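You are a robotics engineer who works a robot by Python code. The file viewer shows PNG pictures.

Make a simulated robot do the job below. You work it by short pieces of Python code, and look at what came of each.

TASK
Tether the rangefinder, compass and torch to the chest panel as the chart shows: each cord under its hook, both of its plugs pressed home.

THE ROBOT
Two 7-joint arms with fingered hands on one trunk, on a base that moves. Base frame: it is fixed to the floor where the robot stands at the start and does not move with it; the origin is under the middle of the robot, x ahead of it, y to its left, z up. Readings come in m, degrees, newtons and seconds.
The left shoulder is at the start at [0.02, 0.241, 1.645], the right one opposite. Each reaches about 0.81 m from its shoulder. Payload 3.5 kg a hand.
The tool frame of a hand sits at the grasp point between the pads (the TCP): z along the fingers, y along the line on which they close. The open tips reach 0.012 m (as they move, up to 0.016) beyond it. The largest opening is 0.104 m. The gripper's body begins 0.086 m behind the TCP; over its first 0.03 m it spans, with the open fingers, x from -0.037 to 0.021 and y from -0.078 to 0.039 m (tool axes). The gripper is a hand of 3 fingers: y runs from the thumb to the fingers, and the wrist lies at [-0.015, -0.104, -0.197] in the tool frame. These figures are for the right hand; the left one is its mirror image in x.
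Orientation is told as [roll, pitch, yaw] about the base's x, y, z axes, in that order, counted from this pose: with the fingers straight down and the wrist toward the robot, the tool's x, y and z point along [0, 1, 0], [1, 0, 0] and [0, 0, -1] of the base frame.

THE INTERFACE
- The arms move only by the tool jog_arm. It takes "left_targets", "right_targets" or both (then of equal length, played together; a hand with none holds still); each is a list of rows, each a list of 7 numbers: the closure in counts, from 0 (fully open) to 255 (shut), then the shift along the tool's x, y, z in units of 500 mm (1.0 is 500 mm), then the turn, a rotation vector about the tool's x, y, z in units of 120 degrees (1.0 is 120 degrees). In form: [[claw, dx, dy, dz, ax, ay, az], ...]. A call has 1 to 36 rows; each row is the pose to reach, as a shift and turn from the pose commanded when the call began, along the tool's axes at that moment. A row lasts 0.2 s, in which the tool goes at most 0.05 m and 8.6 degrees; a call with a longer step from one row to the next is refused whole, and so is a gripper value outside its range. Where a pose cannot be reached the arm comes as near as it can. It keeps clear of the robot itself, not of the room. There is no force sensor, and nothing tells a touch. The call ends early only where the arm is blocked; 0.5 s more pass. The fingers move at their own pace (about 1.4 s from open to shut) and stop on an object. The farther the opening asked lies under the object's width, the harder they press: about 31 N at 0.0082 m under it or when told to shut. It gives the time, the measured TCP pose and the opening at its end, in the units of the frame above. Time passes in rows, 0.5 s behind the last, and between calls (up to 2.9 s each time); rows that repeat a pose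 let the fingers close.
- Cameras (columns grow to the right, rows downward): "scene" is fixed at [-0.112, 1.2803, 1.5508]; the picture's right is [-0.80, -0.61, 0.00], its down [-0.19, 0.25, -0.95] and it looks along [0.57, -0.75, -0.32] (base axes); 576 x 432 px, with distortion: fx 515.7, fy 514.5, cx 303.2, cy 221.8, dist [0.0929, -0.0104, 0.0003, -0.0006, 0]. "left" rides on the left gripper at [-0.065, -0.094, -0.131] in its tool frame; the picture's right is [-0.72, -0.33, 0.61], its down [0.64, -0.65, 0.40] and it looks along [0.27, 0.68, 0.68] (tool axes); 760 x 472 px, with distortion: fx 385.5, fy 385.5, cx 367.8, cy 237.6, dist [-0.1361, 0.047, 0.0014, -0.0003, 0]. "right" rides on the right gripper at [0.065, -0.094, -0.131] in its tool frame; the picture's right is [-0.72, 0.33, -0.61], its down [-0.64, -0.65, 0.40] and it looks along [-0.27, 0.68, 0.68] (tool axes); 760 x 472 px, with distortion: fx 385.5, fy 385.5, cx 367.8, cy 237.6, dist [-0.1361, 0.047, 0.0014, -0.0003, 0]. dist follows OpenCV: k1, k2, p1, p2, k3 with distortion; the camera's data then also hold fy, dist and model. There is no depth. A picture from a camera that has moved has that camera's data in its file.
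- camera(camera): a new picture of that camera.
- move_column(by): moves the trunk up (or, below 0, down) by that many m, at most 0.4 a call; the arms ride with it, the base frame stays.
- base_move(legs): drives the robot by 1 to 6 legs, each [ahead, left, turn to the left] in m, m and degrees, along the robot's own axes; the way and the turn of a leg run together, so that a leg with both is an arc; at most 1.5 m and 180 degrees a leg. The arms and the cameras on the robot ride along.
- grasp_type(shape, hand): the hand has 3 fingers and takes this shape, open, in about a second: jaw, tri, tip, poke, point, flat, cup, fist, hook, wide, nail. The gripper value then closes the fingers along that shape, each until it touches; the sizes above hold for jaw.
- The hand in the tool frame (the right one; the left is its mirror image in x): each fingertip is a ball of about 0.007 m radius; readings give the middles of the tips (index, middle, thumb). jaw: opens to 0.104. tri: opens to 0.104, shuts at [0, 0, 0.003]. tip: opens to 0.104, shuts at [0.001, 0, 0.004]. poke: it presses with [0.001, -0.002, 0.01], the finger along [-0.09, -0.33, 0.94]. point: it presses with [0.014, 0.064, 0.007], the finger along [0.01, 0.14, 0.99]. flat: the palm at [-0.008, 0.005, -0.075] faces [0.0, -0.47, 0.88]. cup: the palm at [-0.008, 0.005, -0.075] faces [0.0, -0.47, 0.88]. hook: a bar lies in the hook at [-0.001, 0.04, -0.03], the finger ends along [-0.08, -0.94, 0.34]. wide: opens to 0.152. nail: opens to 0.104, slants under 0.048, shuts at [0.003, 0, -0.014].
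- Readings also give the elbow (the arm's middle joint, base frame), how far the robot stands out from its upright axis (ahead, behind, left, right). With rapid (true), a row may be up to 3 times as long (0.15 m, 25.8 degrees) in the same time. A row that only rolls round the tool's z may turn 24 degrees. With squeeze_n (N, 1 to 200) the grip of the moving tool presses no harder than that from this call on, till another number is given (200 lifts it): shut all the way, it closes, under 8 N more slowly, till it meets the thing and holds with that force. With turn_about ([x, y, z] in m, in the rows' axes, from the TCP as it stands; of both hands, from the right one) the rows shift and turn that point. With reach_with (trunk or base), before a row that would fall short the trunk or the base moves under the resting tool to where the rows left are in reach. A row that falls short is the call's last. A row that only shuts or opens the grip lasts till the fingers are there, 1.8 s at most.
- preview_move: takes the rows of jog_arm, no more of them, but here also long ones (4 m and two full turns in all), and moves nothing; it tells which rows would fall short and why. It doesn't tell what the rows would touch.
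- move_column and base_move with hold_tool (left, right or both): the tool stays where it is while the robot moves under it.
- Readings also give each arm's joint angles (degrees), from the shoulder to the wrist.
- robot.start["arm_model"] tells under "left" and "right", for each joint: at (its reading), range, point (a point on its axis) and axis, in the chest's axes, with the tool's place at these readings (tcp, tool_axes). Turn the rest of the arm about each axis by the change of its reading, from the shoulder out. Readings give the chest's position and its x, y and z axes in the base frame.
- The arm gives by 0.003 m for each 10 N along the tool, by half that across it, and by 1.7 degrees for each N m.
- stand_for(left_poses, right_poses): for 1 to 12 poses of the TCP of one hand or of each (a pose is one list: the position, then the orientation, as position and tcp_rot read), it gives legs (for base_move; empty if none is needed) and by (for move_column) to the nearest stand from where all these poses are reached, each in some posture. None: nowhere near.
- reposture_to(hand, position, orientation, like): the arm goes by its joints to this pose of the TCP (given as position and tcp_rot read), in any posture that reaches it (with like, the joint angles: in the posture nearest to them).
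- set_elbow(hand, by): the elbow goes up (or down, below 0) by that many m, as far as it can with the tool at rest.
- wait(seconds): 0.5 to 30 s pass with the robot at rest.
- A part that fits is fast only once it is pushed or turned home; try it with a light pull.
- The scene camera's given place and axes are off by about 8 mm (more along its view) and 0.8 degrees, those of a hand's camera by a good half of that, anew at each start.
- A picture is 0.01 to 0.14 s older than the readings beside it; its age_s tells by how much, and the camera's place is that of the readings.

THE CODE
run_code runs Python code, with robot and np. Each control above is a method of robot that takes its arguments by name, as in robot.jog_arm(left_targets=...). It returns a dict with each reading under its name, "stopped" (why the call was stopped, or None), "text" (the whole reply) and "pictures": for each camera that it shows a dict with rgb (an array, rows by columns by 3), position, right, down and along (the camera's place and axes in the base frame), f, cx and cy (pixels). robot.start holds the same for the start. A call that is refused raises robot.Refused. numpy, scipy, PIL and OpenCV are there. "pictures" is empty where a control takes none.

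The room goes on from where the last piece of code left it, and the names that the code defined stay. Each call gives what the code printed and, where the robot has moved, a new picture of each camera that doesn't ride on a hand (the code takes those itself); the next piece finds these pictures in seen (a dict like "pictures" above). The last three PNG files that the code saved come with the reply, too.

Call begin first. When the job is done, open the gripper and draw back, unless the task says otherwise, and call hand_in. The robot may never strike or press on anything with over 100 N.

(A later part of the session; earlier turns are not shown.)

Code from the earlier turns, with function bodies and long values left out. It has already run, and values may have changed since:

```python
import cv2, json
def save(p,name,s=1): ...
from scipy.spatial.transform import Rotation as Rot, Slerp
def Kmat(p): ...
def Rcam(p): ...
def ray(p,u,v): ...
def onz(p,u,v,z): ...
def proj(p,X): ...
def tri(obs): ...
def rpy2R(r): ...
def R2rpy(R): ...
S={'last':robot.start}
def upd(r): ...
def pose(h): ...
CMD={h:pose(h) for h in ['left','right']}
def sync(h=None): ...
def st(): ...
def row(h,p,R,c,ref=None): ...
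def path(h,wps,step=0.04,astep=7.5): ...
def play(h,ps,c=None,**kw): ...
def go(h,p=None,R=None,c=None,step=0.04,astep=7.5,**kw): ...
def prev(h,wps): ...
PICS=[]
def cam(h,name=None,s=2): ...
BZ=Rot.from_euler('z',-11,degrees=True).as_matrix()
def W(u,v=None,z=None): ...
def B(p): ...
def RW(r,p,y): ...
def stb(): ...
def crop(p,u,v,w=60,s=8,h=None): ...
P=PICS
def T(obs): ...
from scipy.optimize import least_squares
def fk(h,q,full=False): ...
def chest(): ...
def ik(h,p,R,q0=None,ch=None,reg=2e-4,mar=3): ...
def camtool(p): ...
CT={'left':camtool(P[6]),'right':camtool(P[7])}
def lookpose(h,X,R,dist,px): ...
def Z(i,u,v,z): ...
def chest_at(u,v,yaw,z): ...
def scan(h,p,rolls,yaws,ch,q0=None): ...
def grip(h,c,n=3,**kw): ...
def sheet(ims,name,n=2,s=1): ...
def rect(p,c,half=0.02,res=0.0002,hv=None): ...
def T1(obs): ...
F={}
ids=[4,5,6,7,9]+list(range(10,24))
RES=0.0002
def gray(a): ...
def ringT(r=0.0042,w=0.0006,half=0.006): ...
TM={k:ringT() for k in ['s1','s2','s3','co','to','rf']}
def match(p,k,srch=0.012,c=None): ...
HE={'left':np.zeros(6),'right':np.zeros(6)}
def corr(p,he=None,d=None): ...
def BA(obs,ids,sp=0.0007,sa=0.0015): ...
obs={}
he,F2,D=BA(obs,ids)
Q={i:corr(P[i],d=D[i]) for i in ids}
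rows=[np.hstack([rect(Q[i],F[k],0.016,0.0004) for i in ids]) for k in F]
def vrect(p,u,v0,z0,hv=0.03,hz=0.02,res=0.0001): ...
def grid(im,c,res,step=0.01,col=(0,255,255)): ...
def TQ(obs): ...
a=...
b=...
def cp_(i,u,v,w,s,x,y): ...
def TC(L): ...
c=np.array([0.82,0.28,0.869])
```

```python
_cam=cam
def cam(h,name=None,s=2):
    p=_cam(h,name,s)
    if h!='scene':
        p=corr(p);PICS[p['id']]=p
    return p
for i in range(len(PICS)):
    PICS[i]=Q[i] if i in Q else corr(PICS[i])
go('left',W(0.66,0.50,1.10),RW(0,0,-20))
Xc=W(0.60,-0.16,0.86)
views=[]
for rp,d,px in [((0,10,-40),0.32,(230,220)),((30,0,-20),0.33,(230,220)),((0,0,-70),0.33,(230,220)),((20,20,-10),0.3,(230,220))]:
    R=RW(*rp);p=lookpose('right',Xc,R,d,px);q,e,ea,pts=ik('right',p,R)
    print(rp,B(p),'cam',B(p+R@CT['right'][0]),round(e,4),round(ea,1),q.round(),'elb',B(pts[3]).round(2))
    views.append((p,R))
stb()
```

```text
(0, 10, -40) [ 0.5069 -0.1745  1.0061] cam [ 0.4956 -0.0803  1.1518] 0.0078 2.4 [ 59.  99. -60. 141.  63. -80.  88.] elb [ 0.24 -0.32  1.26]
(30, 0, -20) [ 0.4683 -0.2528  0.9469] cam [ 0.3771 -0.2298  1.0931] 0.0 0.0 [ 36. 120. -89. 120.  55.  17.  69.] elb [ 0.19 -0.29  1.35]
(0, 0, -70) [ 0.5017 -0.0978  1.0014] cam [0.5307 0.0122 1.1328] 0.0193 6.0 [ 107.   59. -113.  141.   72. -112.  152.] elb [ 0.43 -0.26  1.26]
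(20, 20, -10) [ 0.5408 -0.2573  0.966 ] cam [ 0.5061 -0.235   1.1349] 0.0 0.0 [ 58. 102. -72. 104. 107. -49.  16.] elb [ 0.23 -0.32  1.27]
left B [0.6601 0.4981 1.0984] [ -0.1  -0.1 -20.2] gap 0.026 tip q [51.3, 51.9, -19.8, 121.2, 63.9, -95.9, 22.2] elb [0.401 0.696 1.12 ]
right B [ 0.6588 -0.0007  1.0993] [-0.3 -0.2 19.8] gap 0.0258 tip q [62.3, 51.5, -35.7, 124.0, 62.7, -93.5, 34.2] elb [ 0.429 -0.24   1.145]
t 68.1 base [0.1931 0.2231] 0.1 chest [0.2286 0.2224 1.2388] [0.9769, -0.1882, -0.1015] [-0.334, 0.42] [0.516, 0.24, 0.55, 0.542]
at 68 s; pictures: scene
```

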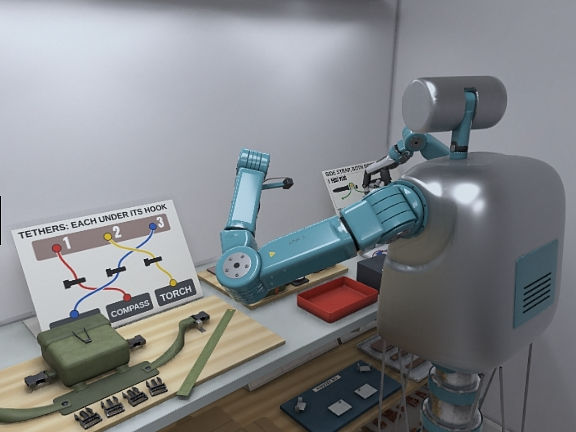

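```python
r=upd(robot.move_column(by=0.17));sync();stb()
views=[]
for rp,d,px in [((0,10,-30),0.32,(230,220)),((25,10,-15),0.33,(230,220)),((0,0,-60),0.33,(230,220)),((10,20,0),0.3,(230,220))]:
    R=RW(*rp);p=lookpose('right',Xc,R,d,px);q,e,ea,pts=ik('right',p,R)
    print(rp,B(p),'cam',B(p+R@CT['right'][0]),round(e,4),round(ea,1),q.round(),'elb',B(pts[3]).round(2))
    views.append((p,R))
```

```text
left B [0.6607 0.499  1.2675] [  0.    0.  -20.2] gap 0.026 tip q [52.2, 51.4, -26.4, 114.4, 63.5, -92.3, 20.2] elb [0.386 0.692 1.302]
right B [ 0.6594 -0.0001  1.2689] [-0.3 -0.1 19.8] gap 0.0258 tip q [57.8, 46.7, -34.7, 117.2, 59.5, -94.1, 29.2] elb [ 0.416 -0.225  1.309]
t 70.7 base [0.1932 0.2232] 0.1 chest [0.2012 0.2227 1.4098] [0.9817, -0.1891, -0.022] [-0.504, 0.25] [0.516, 0.24, 0.546, 0.526]
(0, 10, -30) [ 0.5108 -0.1904  1.0061] cam [ 0.4833 -0.0996  1.1518] 0.0 0.0 [ 20.  84. -58. 123.  31. -58.  90.] elb [ 0.25 -0.32  1.36]
(25, 10, -15) [ 0.4967 -0.2609  0.9726] cam [ 0.4332 -0.2405  1.1331] 0.0006 0.4 [ 42.  90. -94.  93. 161.  -9. -42.] elb [ 0.24 -0.32  1.39]
(0, 0, -60) [ 0.4924 -0.1158  1.0014] cam [ 0.5018 -0.0024  1.1328] 0.0 0.0 [   2.   52.  -38.  131.    4. -105.  108.] elb [ 0.25 -0.25  1.21]
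(10, 20, 0) [ 0.5644 -0.2497  0.9821] cam [ 0.5247 -0.2087  1.1463] 0.0 0.0 [ 13.  70. -31.  84.  79. -53.   6.] elb [ 0.27 -0.3   1.3 ]
at 71 s; pictures: scene
```

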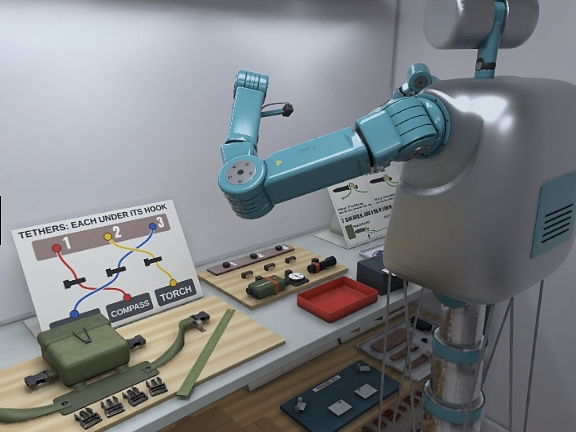

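```python
for i,n in [(3,'a.png'),(0,'b.png'),(2,'c.png')]:
    p,R=views[i]; ok=go('right',p,R); 
    print(B(pose('right')[0]-p),B(S['last']['right_elbow']).round(2),S['last']['right_joint angles'])
    cam('right',n)
    if not ok: break
```

```text
[-0.0007  0.0011 -0.0009] [ 0.27 -0.29  1.29] [11.7, 67.9, -27.3, 83.6, 77.8, -55.4, 5.2]
pic 24 right
[ 0.001  -0.0011 -0.0001] [ 0.23 -0.31  1.34] [-10.0, 79.3, -23.7, 122.4, 31.0, -61.0, 82.6]
pic 25 right
[-0.     -0.0013  0.0001] [ 0.24 -0.24  1.2 ] [-0.5, 50.4, -34.2, 130.8, 2.7, -105.6, 104.8]
pic 26 right
at 76 s; pictures: scene, a.png, b.png, c.png
```

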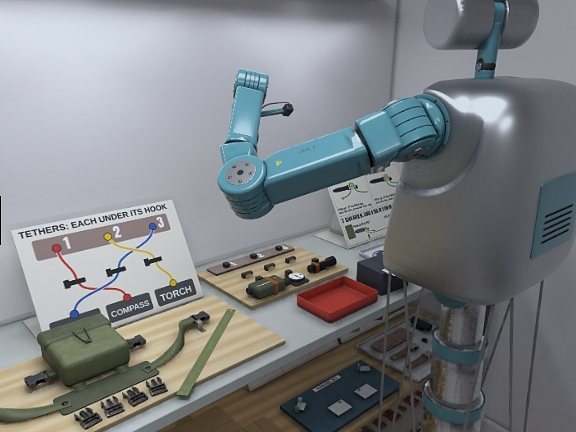

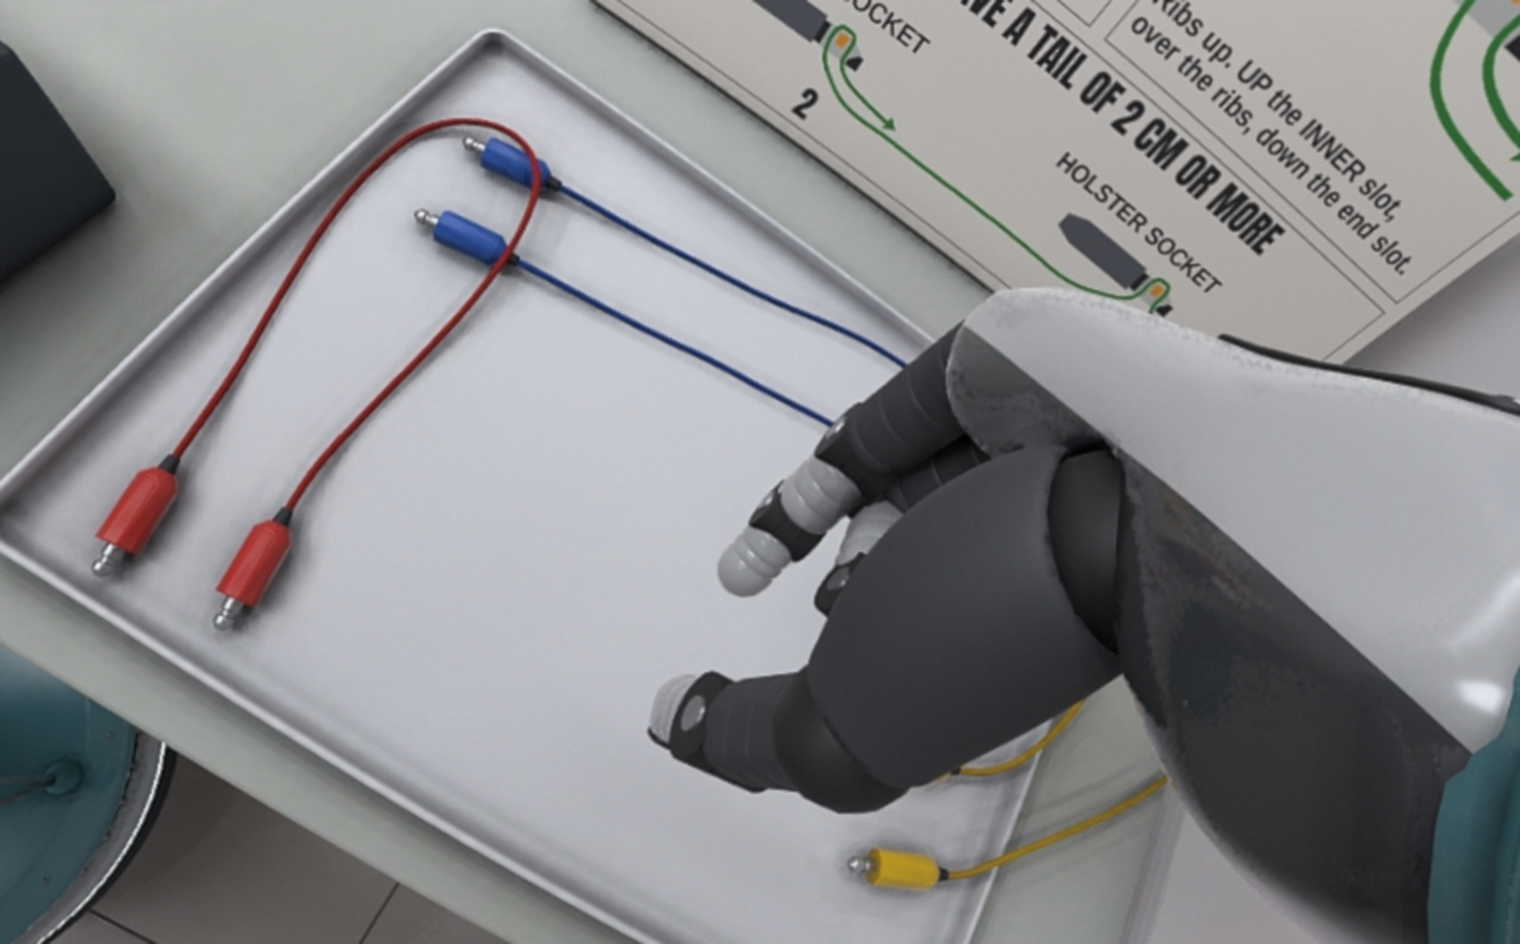

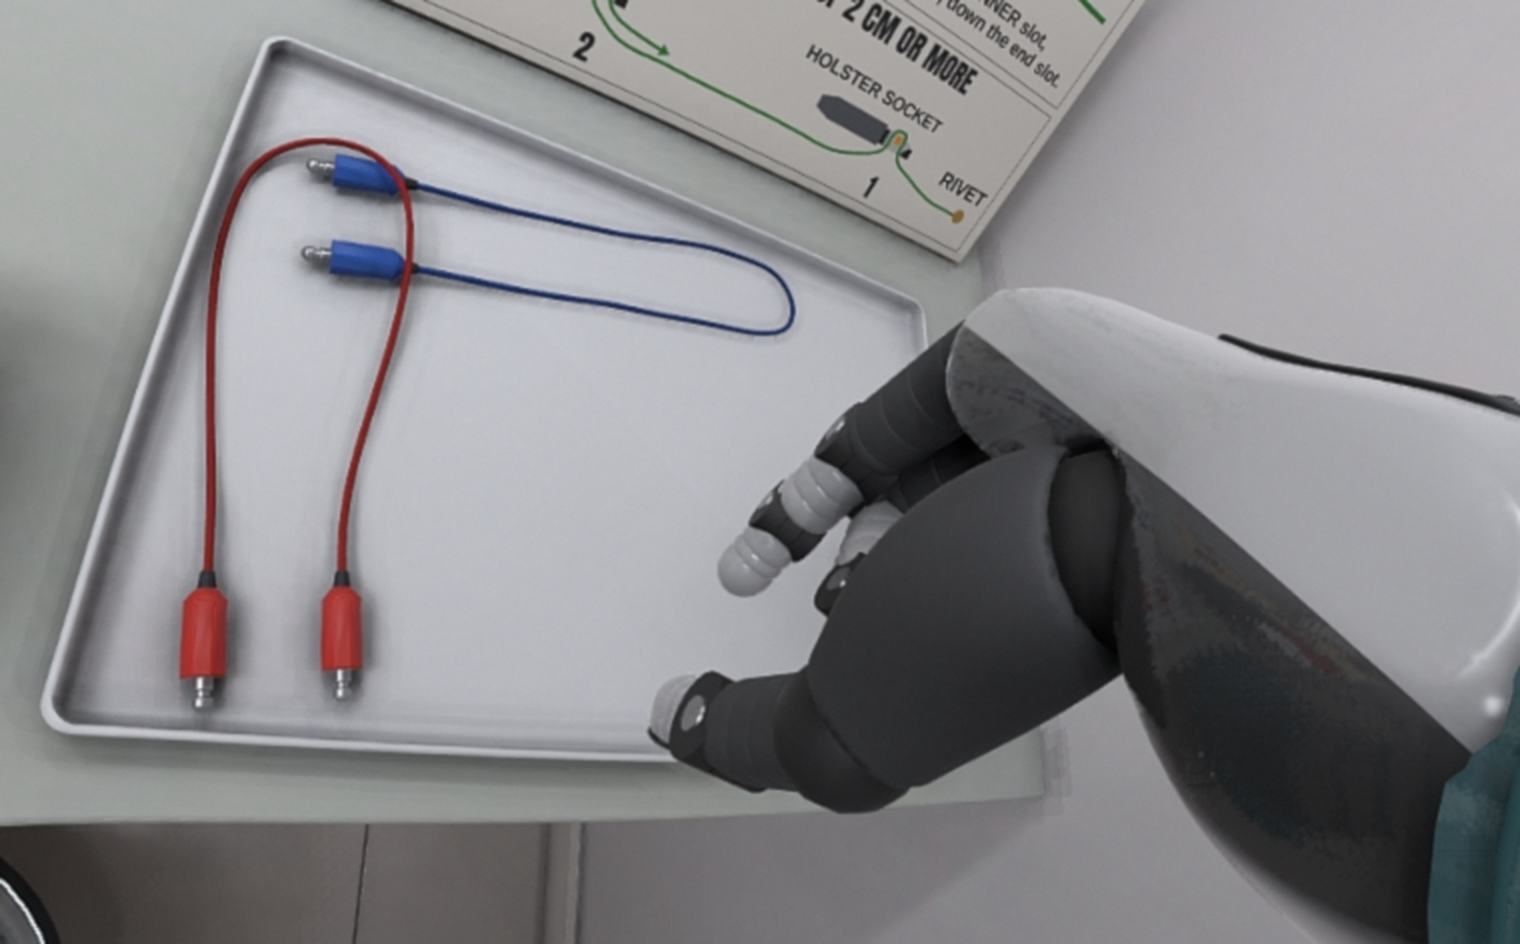

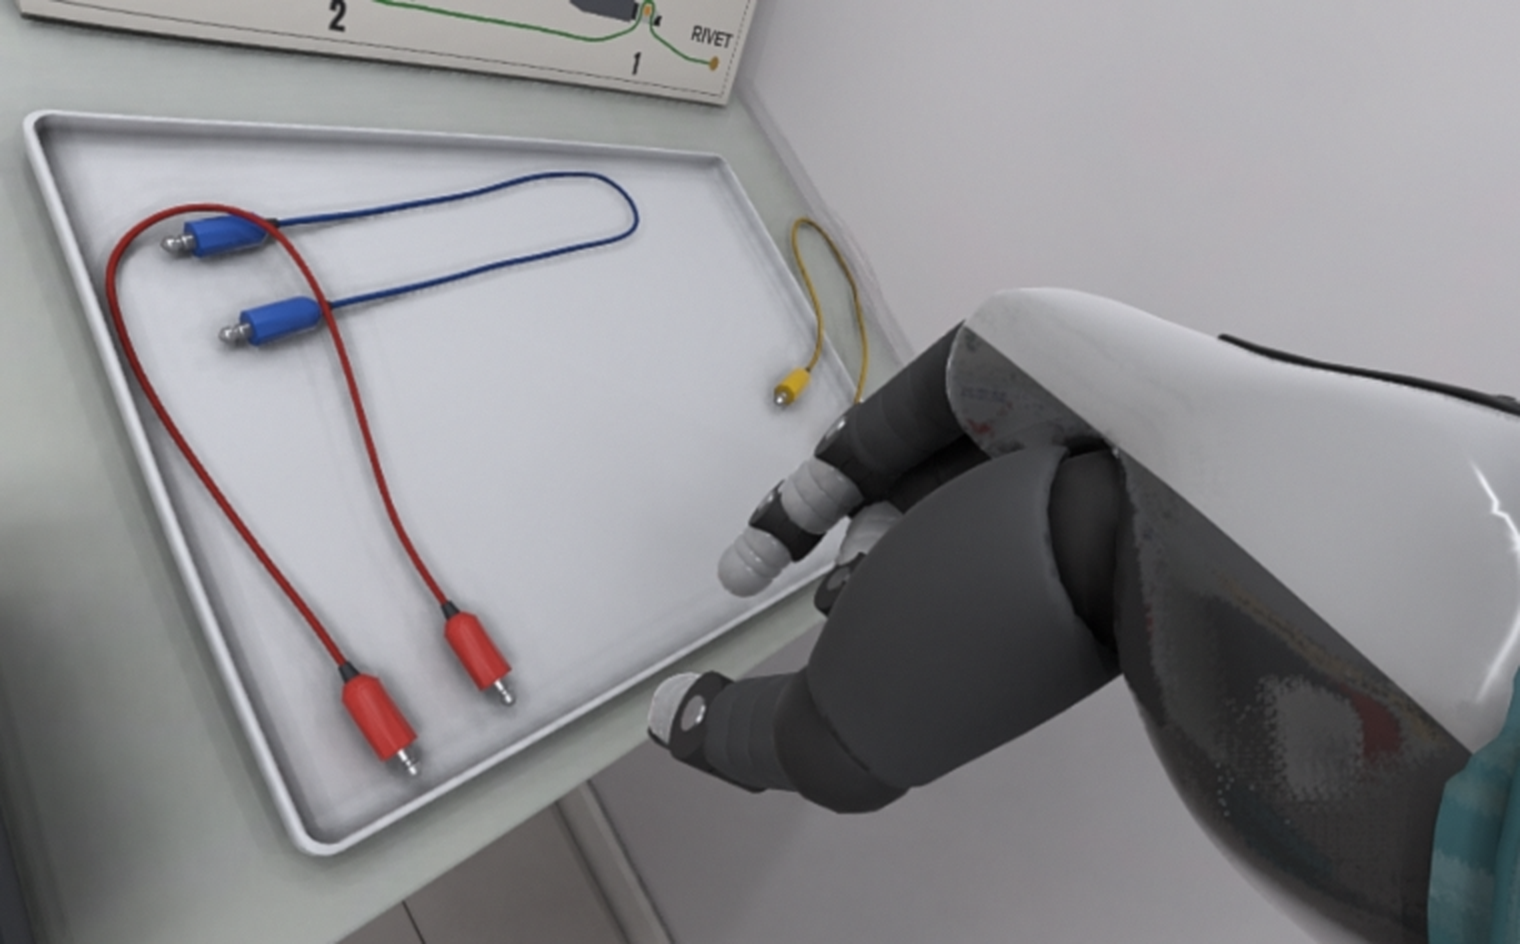

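```python
print('red1 ball',T([(24,101,567),(25,203,701),(26,411,769)]))
print('red1 boot',T([(24,175,457),(25,207,571),(26,343,663)]))
print('red2 ball',T([(24,222,620),(25,341,691),(26,508,699)]))
print('red2 boot',T([(24,288,508),(25,342,571),(26,446,602)]))
print('blue1 ball',T([(24,470,143),(25,314,167),(26,171,243)]))
print('blue1 boot',T([(24,560,186),(25,417,185),(26,279,223)]))
print('blue2 ball',T([(24,422,216),(25,310,254),(26,229,334)]))
print('blue2 boot',T([(24,518,262),(25,418,269),(26,332,305)]))
print('tray',T([(24,490,32),(25,275,40),(26,33,115)]),T([(25,50,722),(26,315,850)]),T([(25,918,302),(26,722,157)]))
c=np.array([0.61,-0.2,0.862])
save(grid(rect(P[25],c,0.16,0.0003,0.2),c,0.0003,0.02),'a.png')
c=np.array([0.513,-0.095,0.862])
save(np.hstack([grid(rect(P[i],c,0.035,0.0001,0.04),c,0.0001,0.01) for i in [24,25]]),'b.png')
```

```text
red1 ball (array([ 0.4966, -0.0874,  0.8588]), array([0.001 , 0.0005, 0.0015]))
red1 boot (array([ 0.5382, -0.0812,  0.859 ]), array([0.001 , 0.0012, 0.0017]))
red2 ball (array([ 0.5029, -0.129 ,  0.8594]), array([0.0009, 0.0008, 0.0011]))
red2 boot (array([ 0.5445, -0.123 ,  0.8598]), array([0.0006, 0.0012, 0.0015]))
blue1 ball (array([ 0.7083, -0.0805,  0.8592]), array([0.0008, 0.0013, 0.002 ]))
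blue1 boot (array([ 0.7153, -0.1219,  0.8603]), array([0.0008, 0.0011, 0.0015]))
blue2 ball (array([ 0.6666, -0.0881,  0.8597]), array([0.0007, 0.0011, 0.0017]))
blue2 boot (array([ 0.6741, -0.1297,  0.8595]), array([0.0009, 0.0011, 0.0016]))
tray (array([ 0.7605, -0.0522,  0.8648]), array([0.0018, 0.0009, 0.0025])) (array([ 0.4888, -0.05  ,  0.8635]), array([0.0015, 0.0015])) (array([ 0.7561, -0.4172,  0.8698]), array([0.0009, 0.0009]))
at 76 s; pictures: a.png, b.png
```

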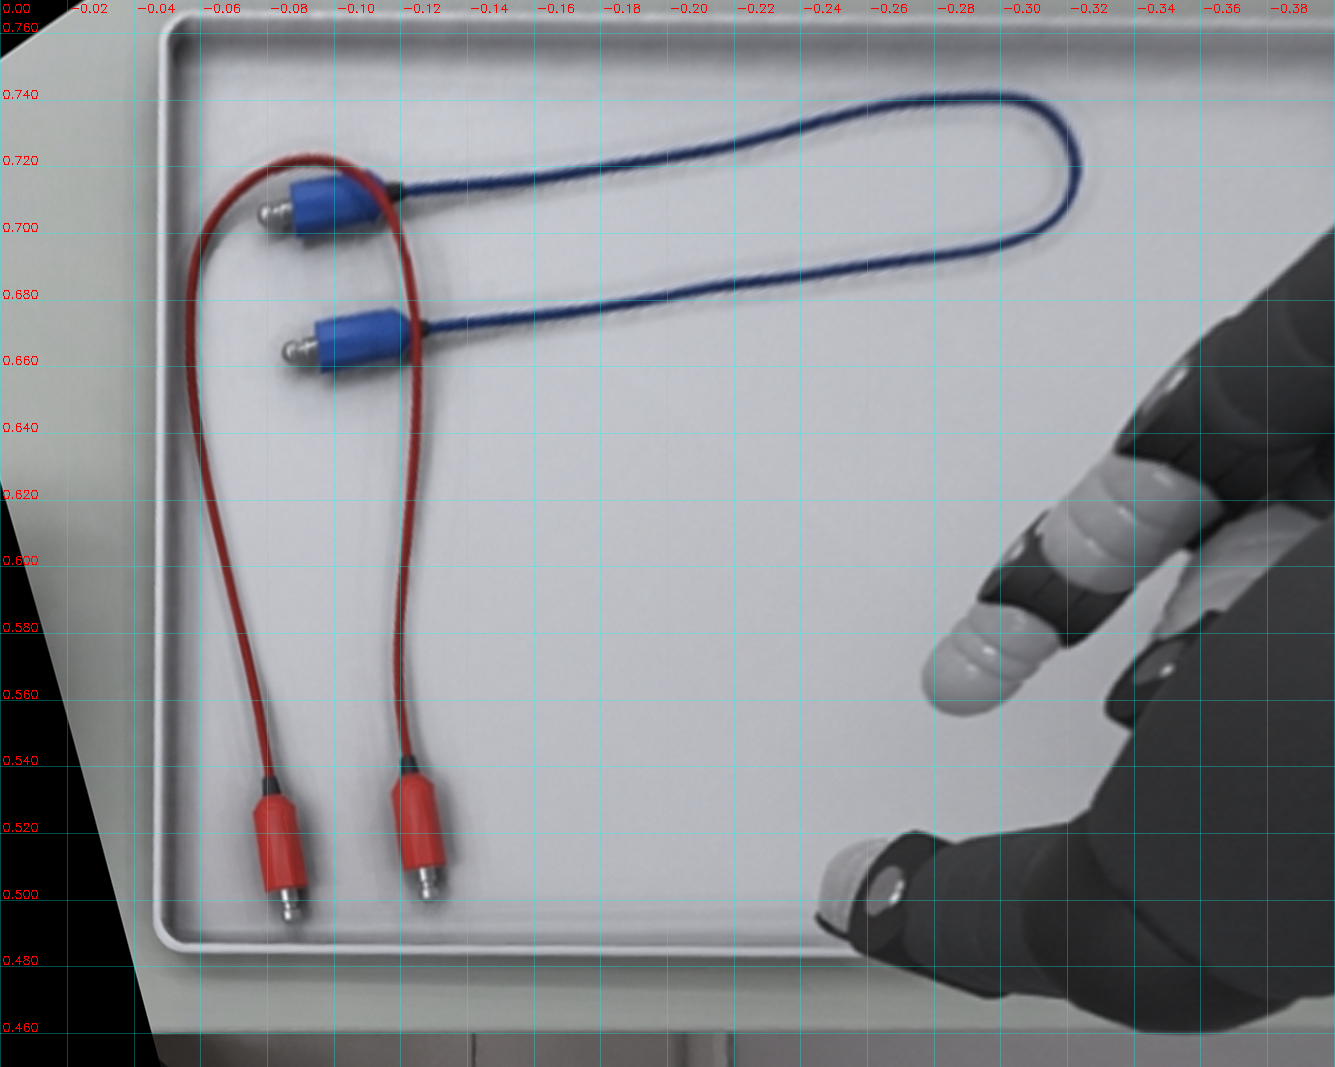

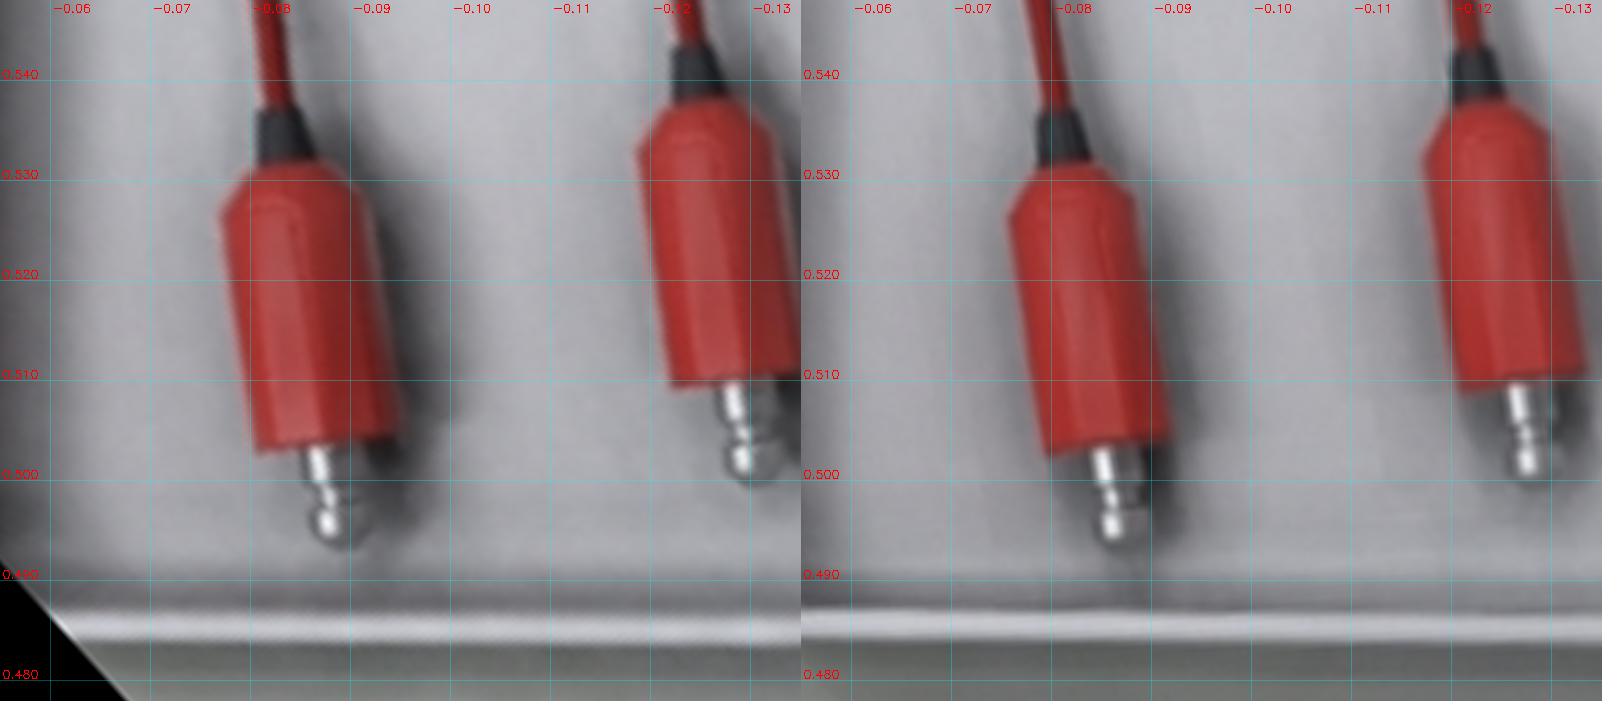

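```python
def graspR(h,d,th=45):
    # d: pin direction (bench frame, may be tilted); pinch axis horizontal
    d=np.array(d,float);d/=np.linalg.norm(d);s=1 if h=='right' else -1
    y=np.cross([0,0,-1.],s*d);y/=np.linalg.norm(y)
    a=np.array([s*np.sin(np.radians(th)),0,np.cos(np.radians(th))])
    Mt=np.array([a,[0,1,0],np.cross(a,[0,1,0])]).T;Mw=np.array([d,y,np.cross(d,y)]).T
    return BZ@Mw@Mt.T
PIN=np.array([0,0,0.0035])
d=[-0.989,-0.148,0];g=W(0.5235,-0.126,0.8605)
for h in ['right','left']:
    R=graspR(h,d);print(h,R2rpy(BZ.T@R))
    for (u,v,yw,z) in ([(0.195,0.22,0,1.3),(0.195,0.1,0,1.3),(0.195,0.1,20,1.3),(0.195,0.0,20,1.3),(0.195,0.05,35,1.3),(0.195,0.1,0,1.24)] if h=='right' else [(0.195,0.1,-30,1.3),(0.195,0.0,-20,1.3),(0.195,0.0,-40,1.3),(0.195,0.1,-45,1.3)]):
        best=None
        for q0 in [[40,40,-40,70,90,-50,-60],[60,30,-70,60,120,-60,-90],[40,50,-60,60,-60,60,90]]:
            o=ik(h,g-R@PIN,R,q0=q0,ch=chest_at(u,v,yw,z))
            print('  ',(u,v,yw,z),o[0].round(),round(o[1],4),round(o[2],1),B(o[3][3]).round(2))
```

```text
right [45.      0.     98.5109]
   (0.195, 0.22, 0, 1.3) [  52.   30.  -57.   28.   92. -112.  -91.] 0.0 0.0 [ 0.45 -0.15  1.13]
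   (0.195, 0.22, 0, 1.3) [  58.   32.  -84.   28.  115. -106.  -92.] 0.0 0.0 [ 0.46 -0.16  1.14]
   (0.195, 0.22, 0, 1.3) [ 56.  32. -76.  28. -71. 108.  88.] 0.0 0.0 [ 0.46 -0.16  1.14]
   (0.195, 0.1, 0, 1.3) [  46.   27.  -56.   50.   97. -104.  -68.] 0.0 0.0 [ 0.44 -0.26  1.1 ]
   (0.195, 0.1, 0, 1.3) [ 58.  31. -85.  50. 120. -94. -72.] 0.0 0.0 [ 0.46 -0.27  1.14]
   (0.195, 0.1, 0, 1.3) [ 54.  30. -77.  50. -66.  97. 109.] 0.0 0.0 [ 0.45 -0.27  1.13]
   (0.195, 0.1, 20, 1.3) [ 23.  57. -47.  76. 113. -89. -65.] 0.0 0.0 [ 0.47 -0.31  1.13]
   (0.195, 0.1, 20, 1.3) [ 45.  63. -83.  76. 130. -78. -72.] 0.0 0.0 [ 0.51 -0.31  1.18]
   (0.195, 0.1, 20, 1.3) [ 36.  62. -70.  76. -56.  81. 111.] 0.0 0.0 [ 0.5  -0.31  1.16]
   (0.195, 0.0, 20, 1.3) [ 29.  47. -51.  80. 109. -84. -52.] 0.0 0.0 [ 0.49 -0.37  1.11]
   (0.195, 0.0, 20, 1.3) [ 49.  53. -84.  80. 127. -71. -59.] 0.0 0.0 [ 0.53 -0.37  1.16]
   (0.195, 0.0, 20, 1.3) [ 41.  52. -72.  80. -59.  75. 124.] 0.0 0.0 [ 0.52 -0.37  1.14]
   (0.195, 0.05, 35, 1.3) [  4.  73. -46.  90. 130. -67. -69.] 0.0 0.0 [ 0.55 -0.34  1.19]
   (0.195, 0.05, 35, 1.3) [ 35.  77. -86.  90. 142. -61. -77.] 0.0 0.0 [ 0.58 -0.33  1.22]
   (0.195, 0.05, 35, 1.3) [ 23.  76. -70.  90. -42.  63. 106.] 0.0 0.0 [ 0.57 -0.33  1.21]
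   (0.195, 0.1, 0, 1.24) [  48.   36.  -55.   69.  105. -105.  -56.] 0.0 0.0 [ 0.43 -0.3   1.06]
   (0.195, 0.1, 0, 1.24) [ 64.  41. -85.  69. 123. -92. -61.] 0.0 0.0 [ 0.46 -0.31  1.11]
   (0.195, 0.1, 0, 1.24) [ 58.  40. -75.  69. -63.  96. 121.] 0.0 0.0 [ 0.45 -0.31  1.09]
left [-45.       0.     -81.4891]
   (0.195, 0.1, -30, 1.3) [ 38.  15. -53.  65.  91. -58. -21.] 0.0 0.0 [0.54 0.24 1.06]
   (0.195, 0.1, -30, 1.3) [ 55.  21. -87.  65. 125. -40. -28.] 0.0 0.0 [0.59 0.24 1.12]
   (0.195, 0.1, -30, 1.3) [ 50.  20. -77.  65. -66.  45. 156.] 0.0 0.0 [0.58 0.24 1.1 ]
   (0.195, 0.0, -20, 1.3) [ 37.  19. -55.  71.  94. -64. -25.] 0.0 0.0 [0.51 0.22 1.06]
   (0.195, 0.0, -20, 1.3) [ 54.  25. -88.  71. 124. -46. -32.] 0.0 0.0 [0.56 0.23 1.12]
   (0.195, 0.0, -20, 1.3) [ 49.  24. -77.  71. -67.  51. 151.] 0.0 0.0 [0.55 0.23 1.1 ]
   (0.195, 0.0, -40, 1.3) [ 21.  44. -48.  93. 101. -48. -20.] 0.0 0.0 [0.57 0.25 1.08]
   (0.195, 0.0, -40, 1.3) [ 49.  52. -90.  93. 133. -28. -36.] 0.0 0.0 [0.64 0.23 1.15]
   (0.195, 0.0, -40, 1.3) [ 40.  51. -76.  93. -59.  34. 152.] 0.0 0.0 [0.62 0.24 1.13]
   (0.195, 0.1, -45, 1.3) [ 27.  34. -48.  84.  94. -48. -13.] 0.0 0.0 [0.59 0.26 1.07]
   (0.195, 0.1, -45, 1.3) [ 55.  42. -93.  84. 135. -25. -30.] 0.0 0.0 [0.66 0.23 1.15]
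   (0.195, 0.1, -45, 1.3) [ 46.  42. -79.  84. -61.  31. 159.] 0.0 0.0 [0.64 0.25 1.12]
at 76 s; pictures: none, as the robot has not moved
```

```python
go('right',W(0.62,-0.10,1.15),RW(10,0,30))
def base_to(u,v,yaw,**kw):
    b=S['last']['robot x, y, heading'];d=W(u,v,0)-np.array([b[0],b[1],0]);Rz=Rot.from_euler('z',b[2],degrees=True).as_matrix();d=Rz.T@d
    t=yaw-11-b[2];legs=[]
    if np.linalg.norm(d)>0.003: legs.append([float(d[0]),float(d[1]),0.])
    if abs(t)>0.5: legs.append([0.,0.,float(t)])
    r=upd(robot.base_move(legs=legs,**kw));sync();return r
def col_to(z,**kw):
    r=upd(robot.move_column(by=float(z-S['last']['chest position'][2]),**kw));sync();return r
base_to(0.19,0.12,10);col_to(1.31);stb()
R=graspR('right',d);pre=g-R@PIN+np.array([0,0,0.06])
print(prev('right',[(pre+[0,0,0.06],R),(pre,R),(g-R@PIN,R)]))
```

```text
left B [0.6022 0.473  1.1707] [ -0.1  -0.1 -10.4] gap 0.026 tip q [52.8, 53.2, -24.9, 117.7, 64.6, -92.7, 21.8] elb [0.307 0.623 1.204]
right B [ 0.6652 -0.1245  1.0517] [ 9.9  0.1 39.9] gap 0.0259 tip q [23.6, 70.8, -20.5, 111.9, 84.3, -60.7, -1.2] elb [ 0.384 -0.377  1.219]
t 82.9 base [0.1888 0.1201] 10.2 chest [0.2096 0.1229 1.3106] [0.9981, -0.0182, -0.0589] [-0.404, 0.351] [0.515, 0.24, 0.553, 0.595]
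every row is in reach
right fingertips at the last pose, as now bent (base frame): [[0.49, -0.204, 0.859], [0.532, -0.23, 0.889], [0.489, -0.245, 0.86]]
at 83 s; pictures: scene
```

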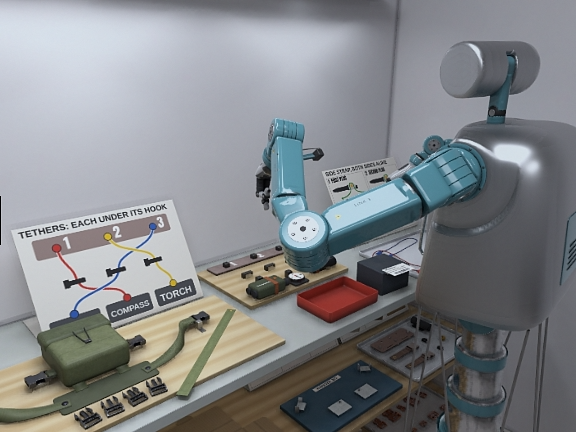

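```python
go('right',pre+[0,0,0.05],R,step=0.025,astep=6);stb()
go('right',g-R@PIN+[0,0,0.03],R,step=0.02);stb()
a=cam('right','a.png')
c=np.array([0.52,-0.11,0.8595])
save(grid(rect(a,c,0.04,0.0001,0.05),c,0.0001,0.01),'b.png')
```

```text
left B [0.6016 0.473  1.1696] [ -0.1   0.  -10.4] gap 0.026 tip q [52.7, 53.2, -24.9, 117.7, 64.6, -92.7, 21.8] elb [0.309 0.623 1.204]
right B [ 0.5245 -0.1265  0.9717] [45.3  0.1 98.4] gap 0.0259 tip q [35.5, 51.3, -41.2, 80.9, 109.9, -106.5, -51.3] elb [ 0.436 -0.307  1.148]
t 85.8 base [0.1888 0.1201] 10.2 chest [0.21   0.1229 1.3102] [0.9981, -0.0182, -0.0594] [-0.404, 0.351] [0.515, 0.24, 0.553, 0.538]
left B [0.6018 0.473  1.1693] [ -0.1   0.  -10.4] gap 0.026 tip q [52.7, 53.2, -24.9, 117.7, 64.6, -92.7, 21.8] elb [0.309 0.623 1.204]
right B [ 0.5257 -0.1256  0.8909] [45.4  0.  98.3] gap 0.0259 tip q [34.1, 43.7, -44.5, 65.7, 102.0, -103.7, -63.5] elb [ 0.438 -0.277  1.119]
t 87.2 base [0.1888 0.1201] 10.2 chest [0.2102 0.1232 1.3109] [0.9981, -0.0182, -0.0596] [-0.404, 0.351] [0.516, 0.24, 0.553, 0.509]
pic 27 right
at 87 s; pictures: scene, a.png, b.png
```

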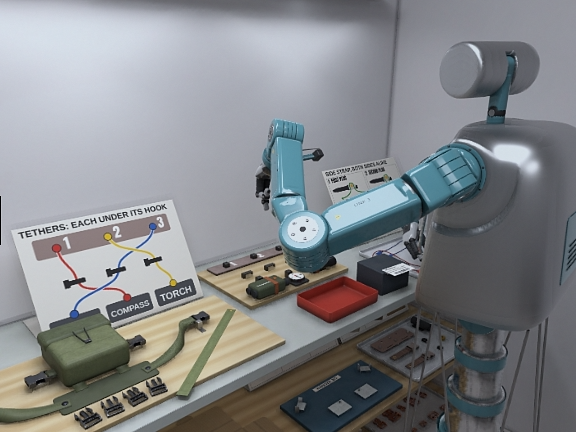

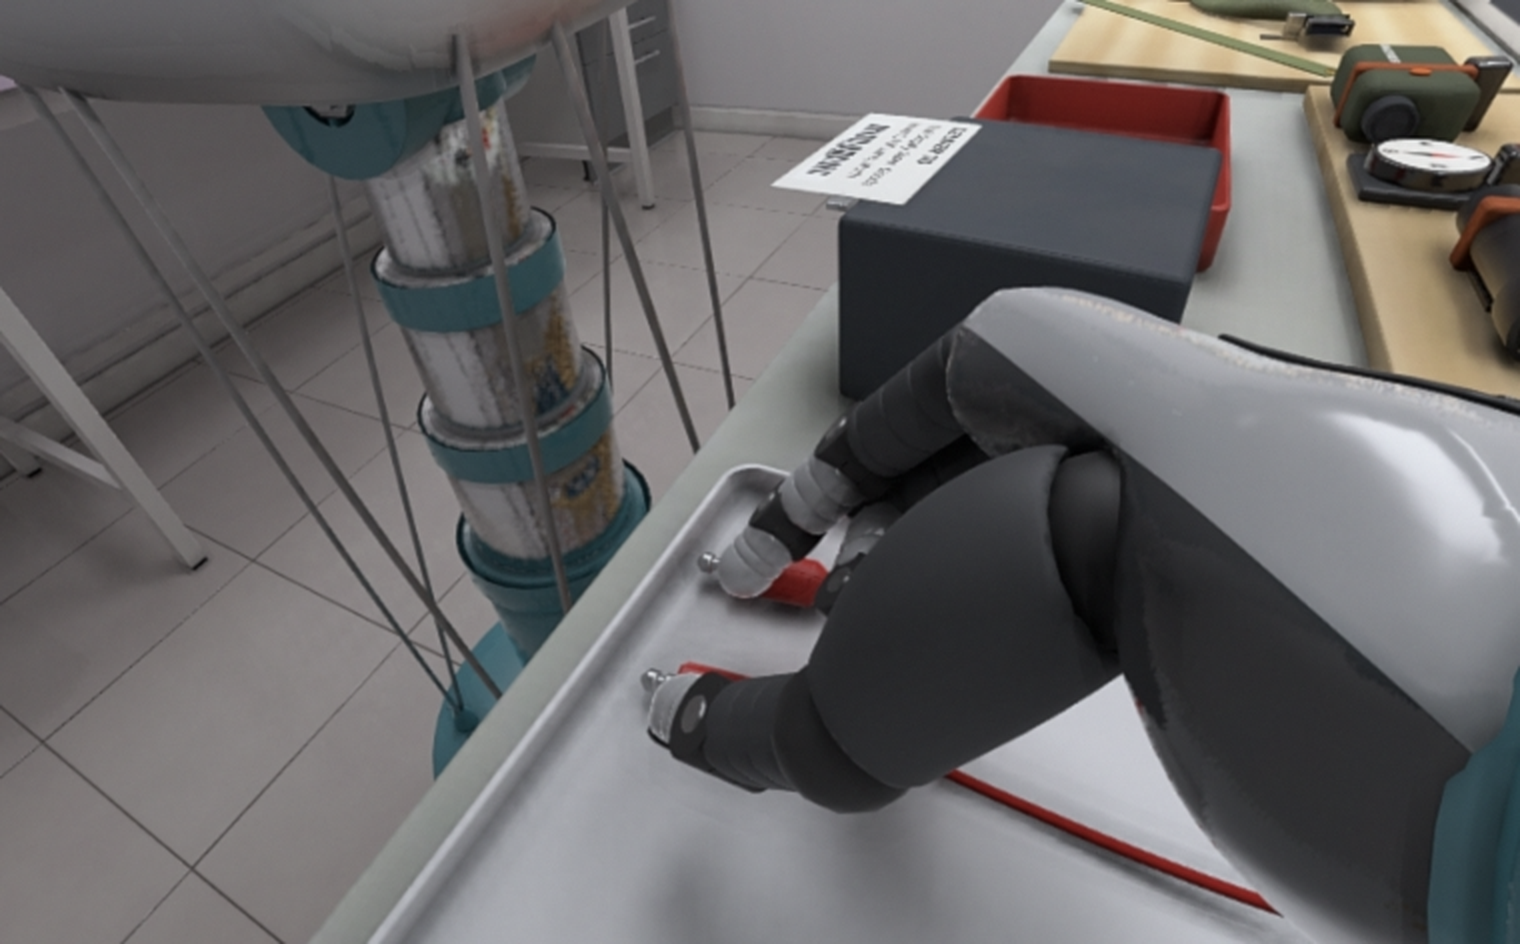

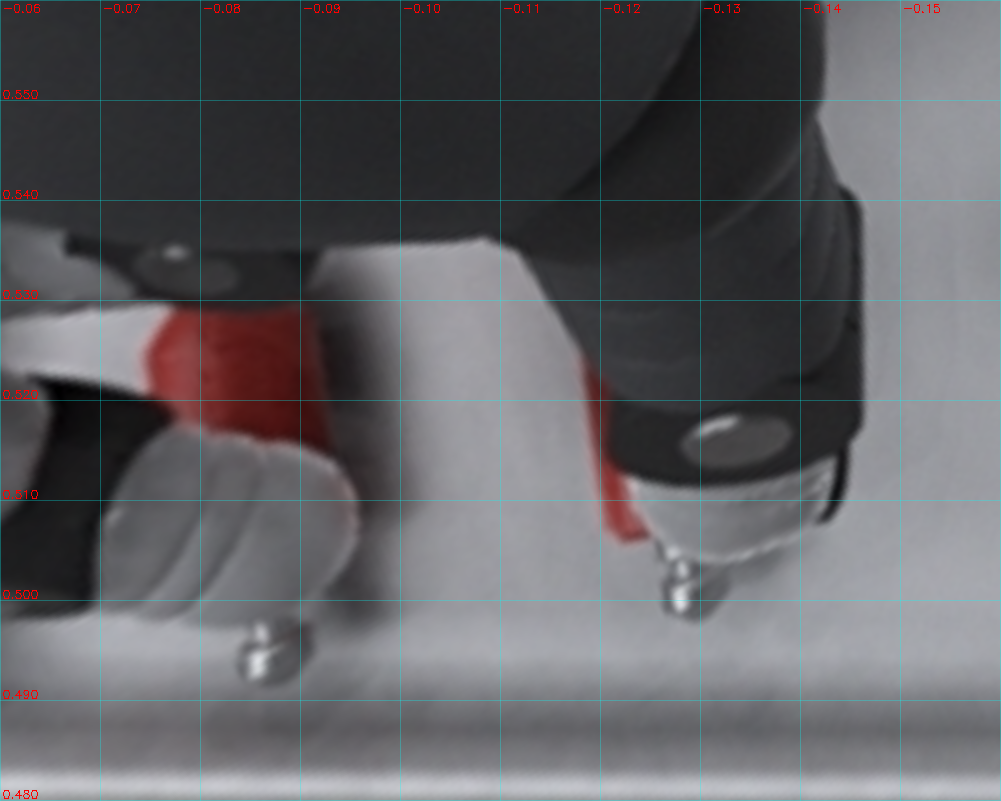

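```python
def bias(h,n=5,verbose=True):
    p,R=CMD[h];E=[]
    for i in range(n):
        dz=np.array([0,0,0.0003*((i+1)%2 if i<n-1 else 0)])
        play(h,[(p+dz,R)]);a,b=pose(h);E.append(np.r_[a-p-dz,Rot.from_matrix(b@R.T).as_rotvec()])
    E=np.array(E);m=E.mean(0)
    if verbose: print('bias mm',(B(m[:3])*1000).round(1),'sd',(E[:,:3].std(0)*1000).round(1),'deg',np.degrees(B(m[3:])).round(2))
    CMD[h]=(p+m[:3],Rot.from_rotvec(m[3:]).as_matrix()@R)
    return m
g=W(0.5228,-0.1262,0.8605)
go('right',g-R@PIN+[0,0,0.012],R,step=0.01)
bias('right',6)
go('right',g-R@PIN+[0,0,0.003],R,step=0.005);stb()
a=cam('right')
def show(p,X,w=160,s=5,marks=(),h=None):
    uv=proj(p,X)[0];im,(u0,v0)=crop(p,uv[0],uv[1],w,s,h);im=np.array(im)
    for m in marks:
        q=proj(p,m)[0];cv2.drawMarker(im,(int(round((q[0]-u0+.5)*s)),int(round((q[1]-v0+.5)*s))),(0,255,0),cv2.MARKER_CROSS,14,1)
    p['crop']=(u0,v0,s);return im
def uncrop(p,x,y):
    u0,v0,s=p['crop'];return p,u0+(x+.5)/s-.5,v0+(y+.5)/s-.5
save(show(a,g,marks=[g,g+W(d)*0.021]),'a.png')
```

```text
bias mm [ 0.4  0.2 -1.2] sd [0.3 0.4 0.4] deg [-0.14  0.28 -0.21]
left B [0.6018 0.473  1.1693] [ -0.1   0.  -10.4] gap 0.026 tip q [52.7, 53.2, -24.9, 117.7, 64.6, -92.7, 21.8] elb [0.309 0.623 1.204]
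right B [ 0.5242 -0.1261  0.8671] [45.  -0.2 98.8] gap 0.0259 tip q [34.4, 40.7, -45.6, 59.4, 99.6, -102.8, -68.6] elb [ 0.442 -0.265  1.111]
t 90.8 base [0.1888 0.1201] 10.2 chest [0.2102 0.1232 1.3109] [0.9981, -0.0182, -0.0596] [-0.404, 0.351] [0.516, 0.24, 0.553, 0.496]
pic 28 right
at 91 s; pictures: scene, a.png
```

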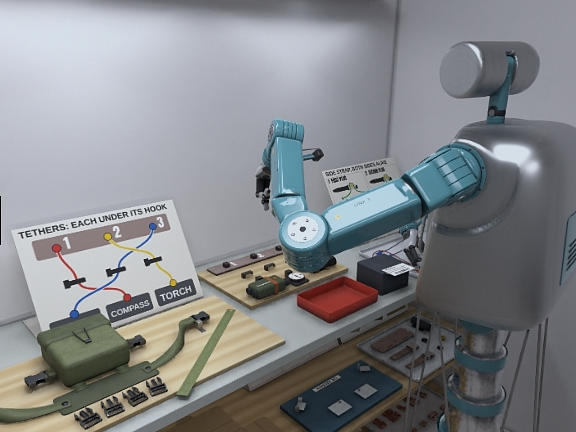

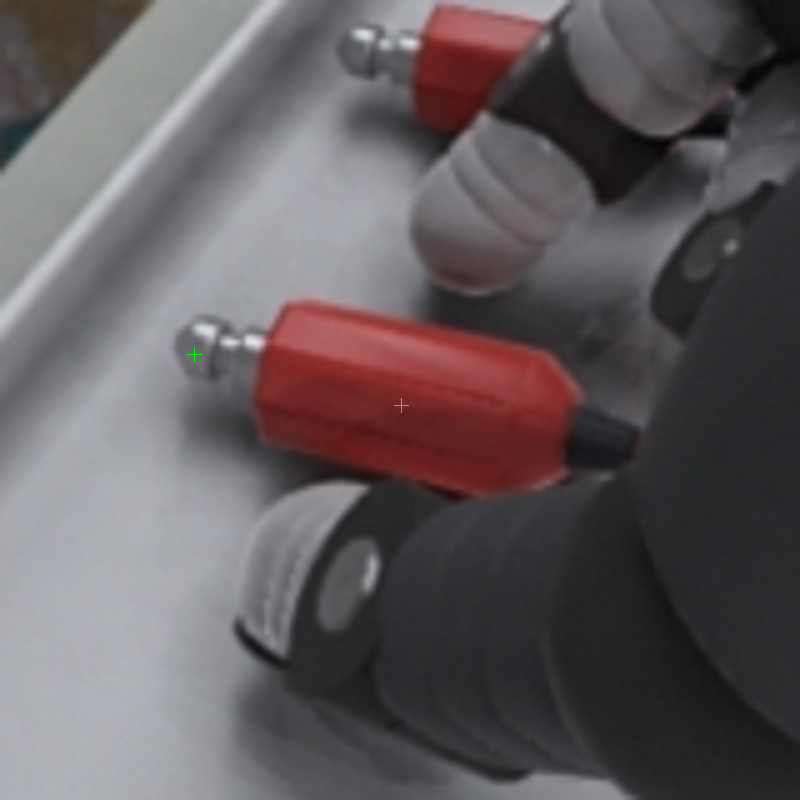

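```python
go('right',g-R@PIN+[0,0,0.0002],R,step=0.003);print(B(pose('right')[0]-CMD['right'][0]))
grip('right',255,4,squeeze_n=6)
a=cam('right');i1=show(a,g,110,6)
grip('right',255,4,squeeze_n=30)
a=cam('right');i2=show(a,g,110,6)
go('right',g-R@PIN+[0,0,0.03],R,step=0.008);print(S['last']['right_finger_gap'],S['last']['right_fingertips'])
a=cam('right');i3=show(a,g+[0,0,0.03],110,6)
save(np.hstack([i1,i2,i3]),'a.png')
```

```text
[0.0009 0.0004 0.0017]
right gap 0.0072 [[0.0006, 0.0101, 0.0044], [-0.0092, -0.0041, -0.0489], [0.0015, -0.0139, 0.0033]]
pic 29 right
right gap 0.0037 [[0.001, 0.0095, 0.0043], [-0.0083, -0.0033, -0.0578], [0.0023, -0.0121, 0.003]]
pic 30 right
0.0001 [[0.0014, 0.0044, 0.0033], [-0.0091, -0.0034, -0.0467], [-0.0012, -0.0069, 0.0037]]
pic 31 right
at 95 s; pictures: scene, a.png
```

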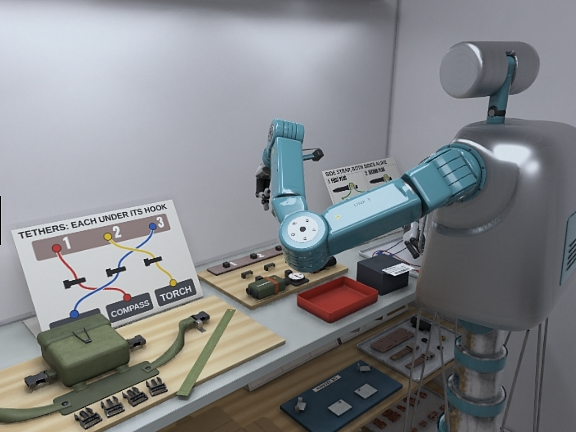

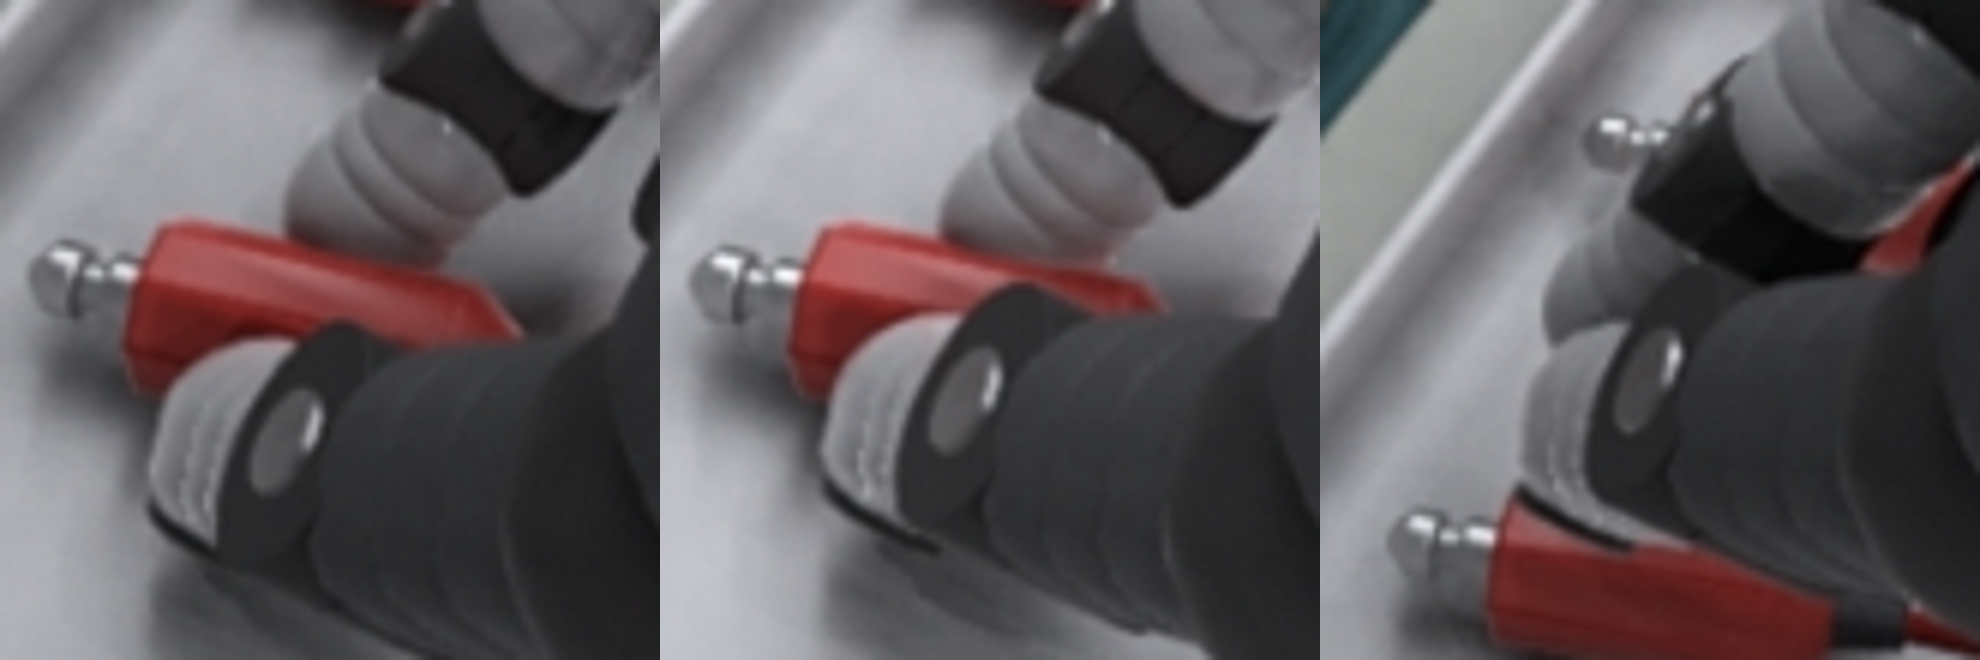

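```python
obs_=[uncrop(P[28],205,347),uncrop(P[29],66,279),uncrop(P[31],1421-1320,542)]
for o in obs_:
    p,u,v=o; print(B(onz(p,u,v,0.8595)),B(p['tcp'][0]))
o2=[(P[i],(u+.5)/2-.5,(v+.5)/2-.5) for i,u,v in [(24,222,620),(25,341,691),(26,508,699),(27,652,681)]]
X,e=tri(obs_+o2);print(B(X),e)
def circ(im,p,X,r,col=(0,255,0)):
    u0,v0,s=p['crop'];q=proj(p,X)[0];dd=(X-p['position'])@p['along']
    cv2.circle(im,(int((q[0]-u0+.5)*s),int((q[1]-v0+.5)*s)),int(r/dd*p['f']*s),col,1)
ims=[]
for i,tips in [(28,[[-0.0003,0.02,0.004],[-0.0002,-0.0211,0.0028]]),(29,[[0.0006,0.0101,0.0044],[0.0015,-0.0139,0.0033]])]:
    p=P[i];im=show(p,g,140,6);tp,tR=p['tcp']
    for t in tips: circ(im,p,tp+tR@np.array(t),0.007)
    circ(im,p,X,0.003,(255,255,0));circ(im,p,X-W(d)*0.021,0.0065,(255,255,0))
    ims.append(im)
save(np.hstack(ims),'a.png')
```

```text
[ 0.502  -0.1277  0.8595] [ 0.5242 -0.1261  0.8671]
[ 0.5007 -0.13    0.8595] [ 0.5261 -0.125   0.865 ]
[ 0.5016 -0.1352  0.8595] [ 0.5253 -0.1249  0.8937]
[ 0.5021 -0.13    0.8594] [0.0021 0.0013 0.0048 0.0006 0.0018 0.0019 0.0006]
at 95 s; pictures: a.png
```

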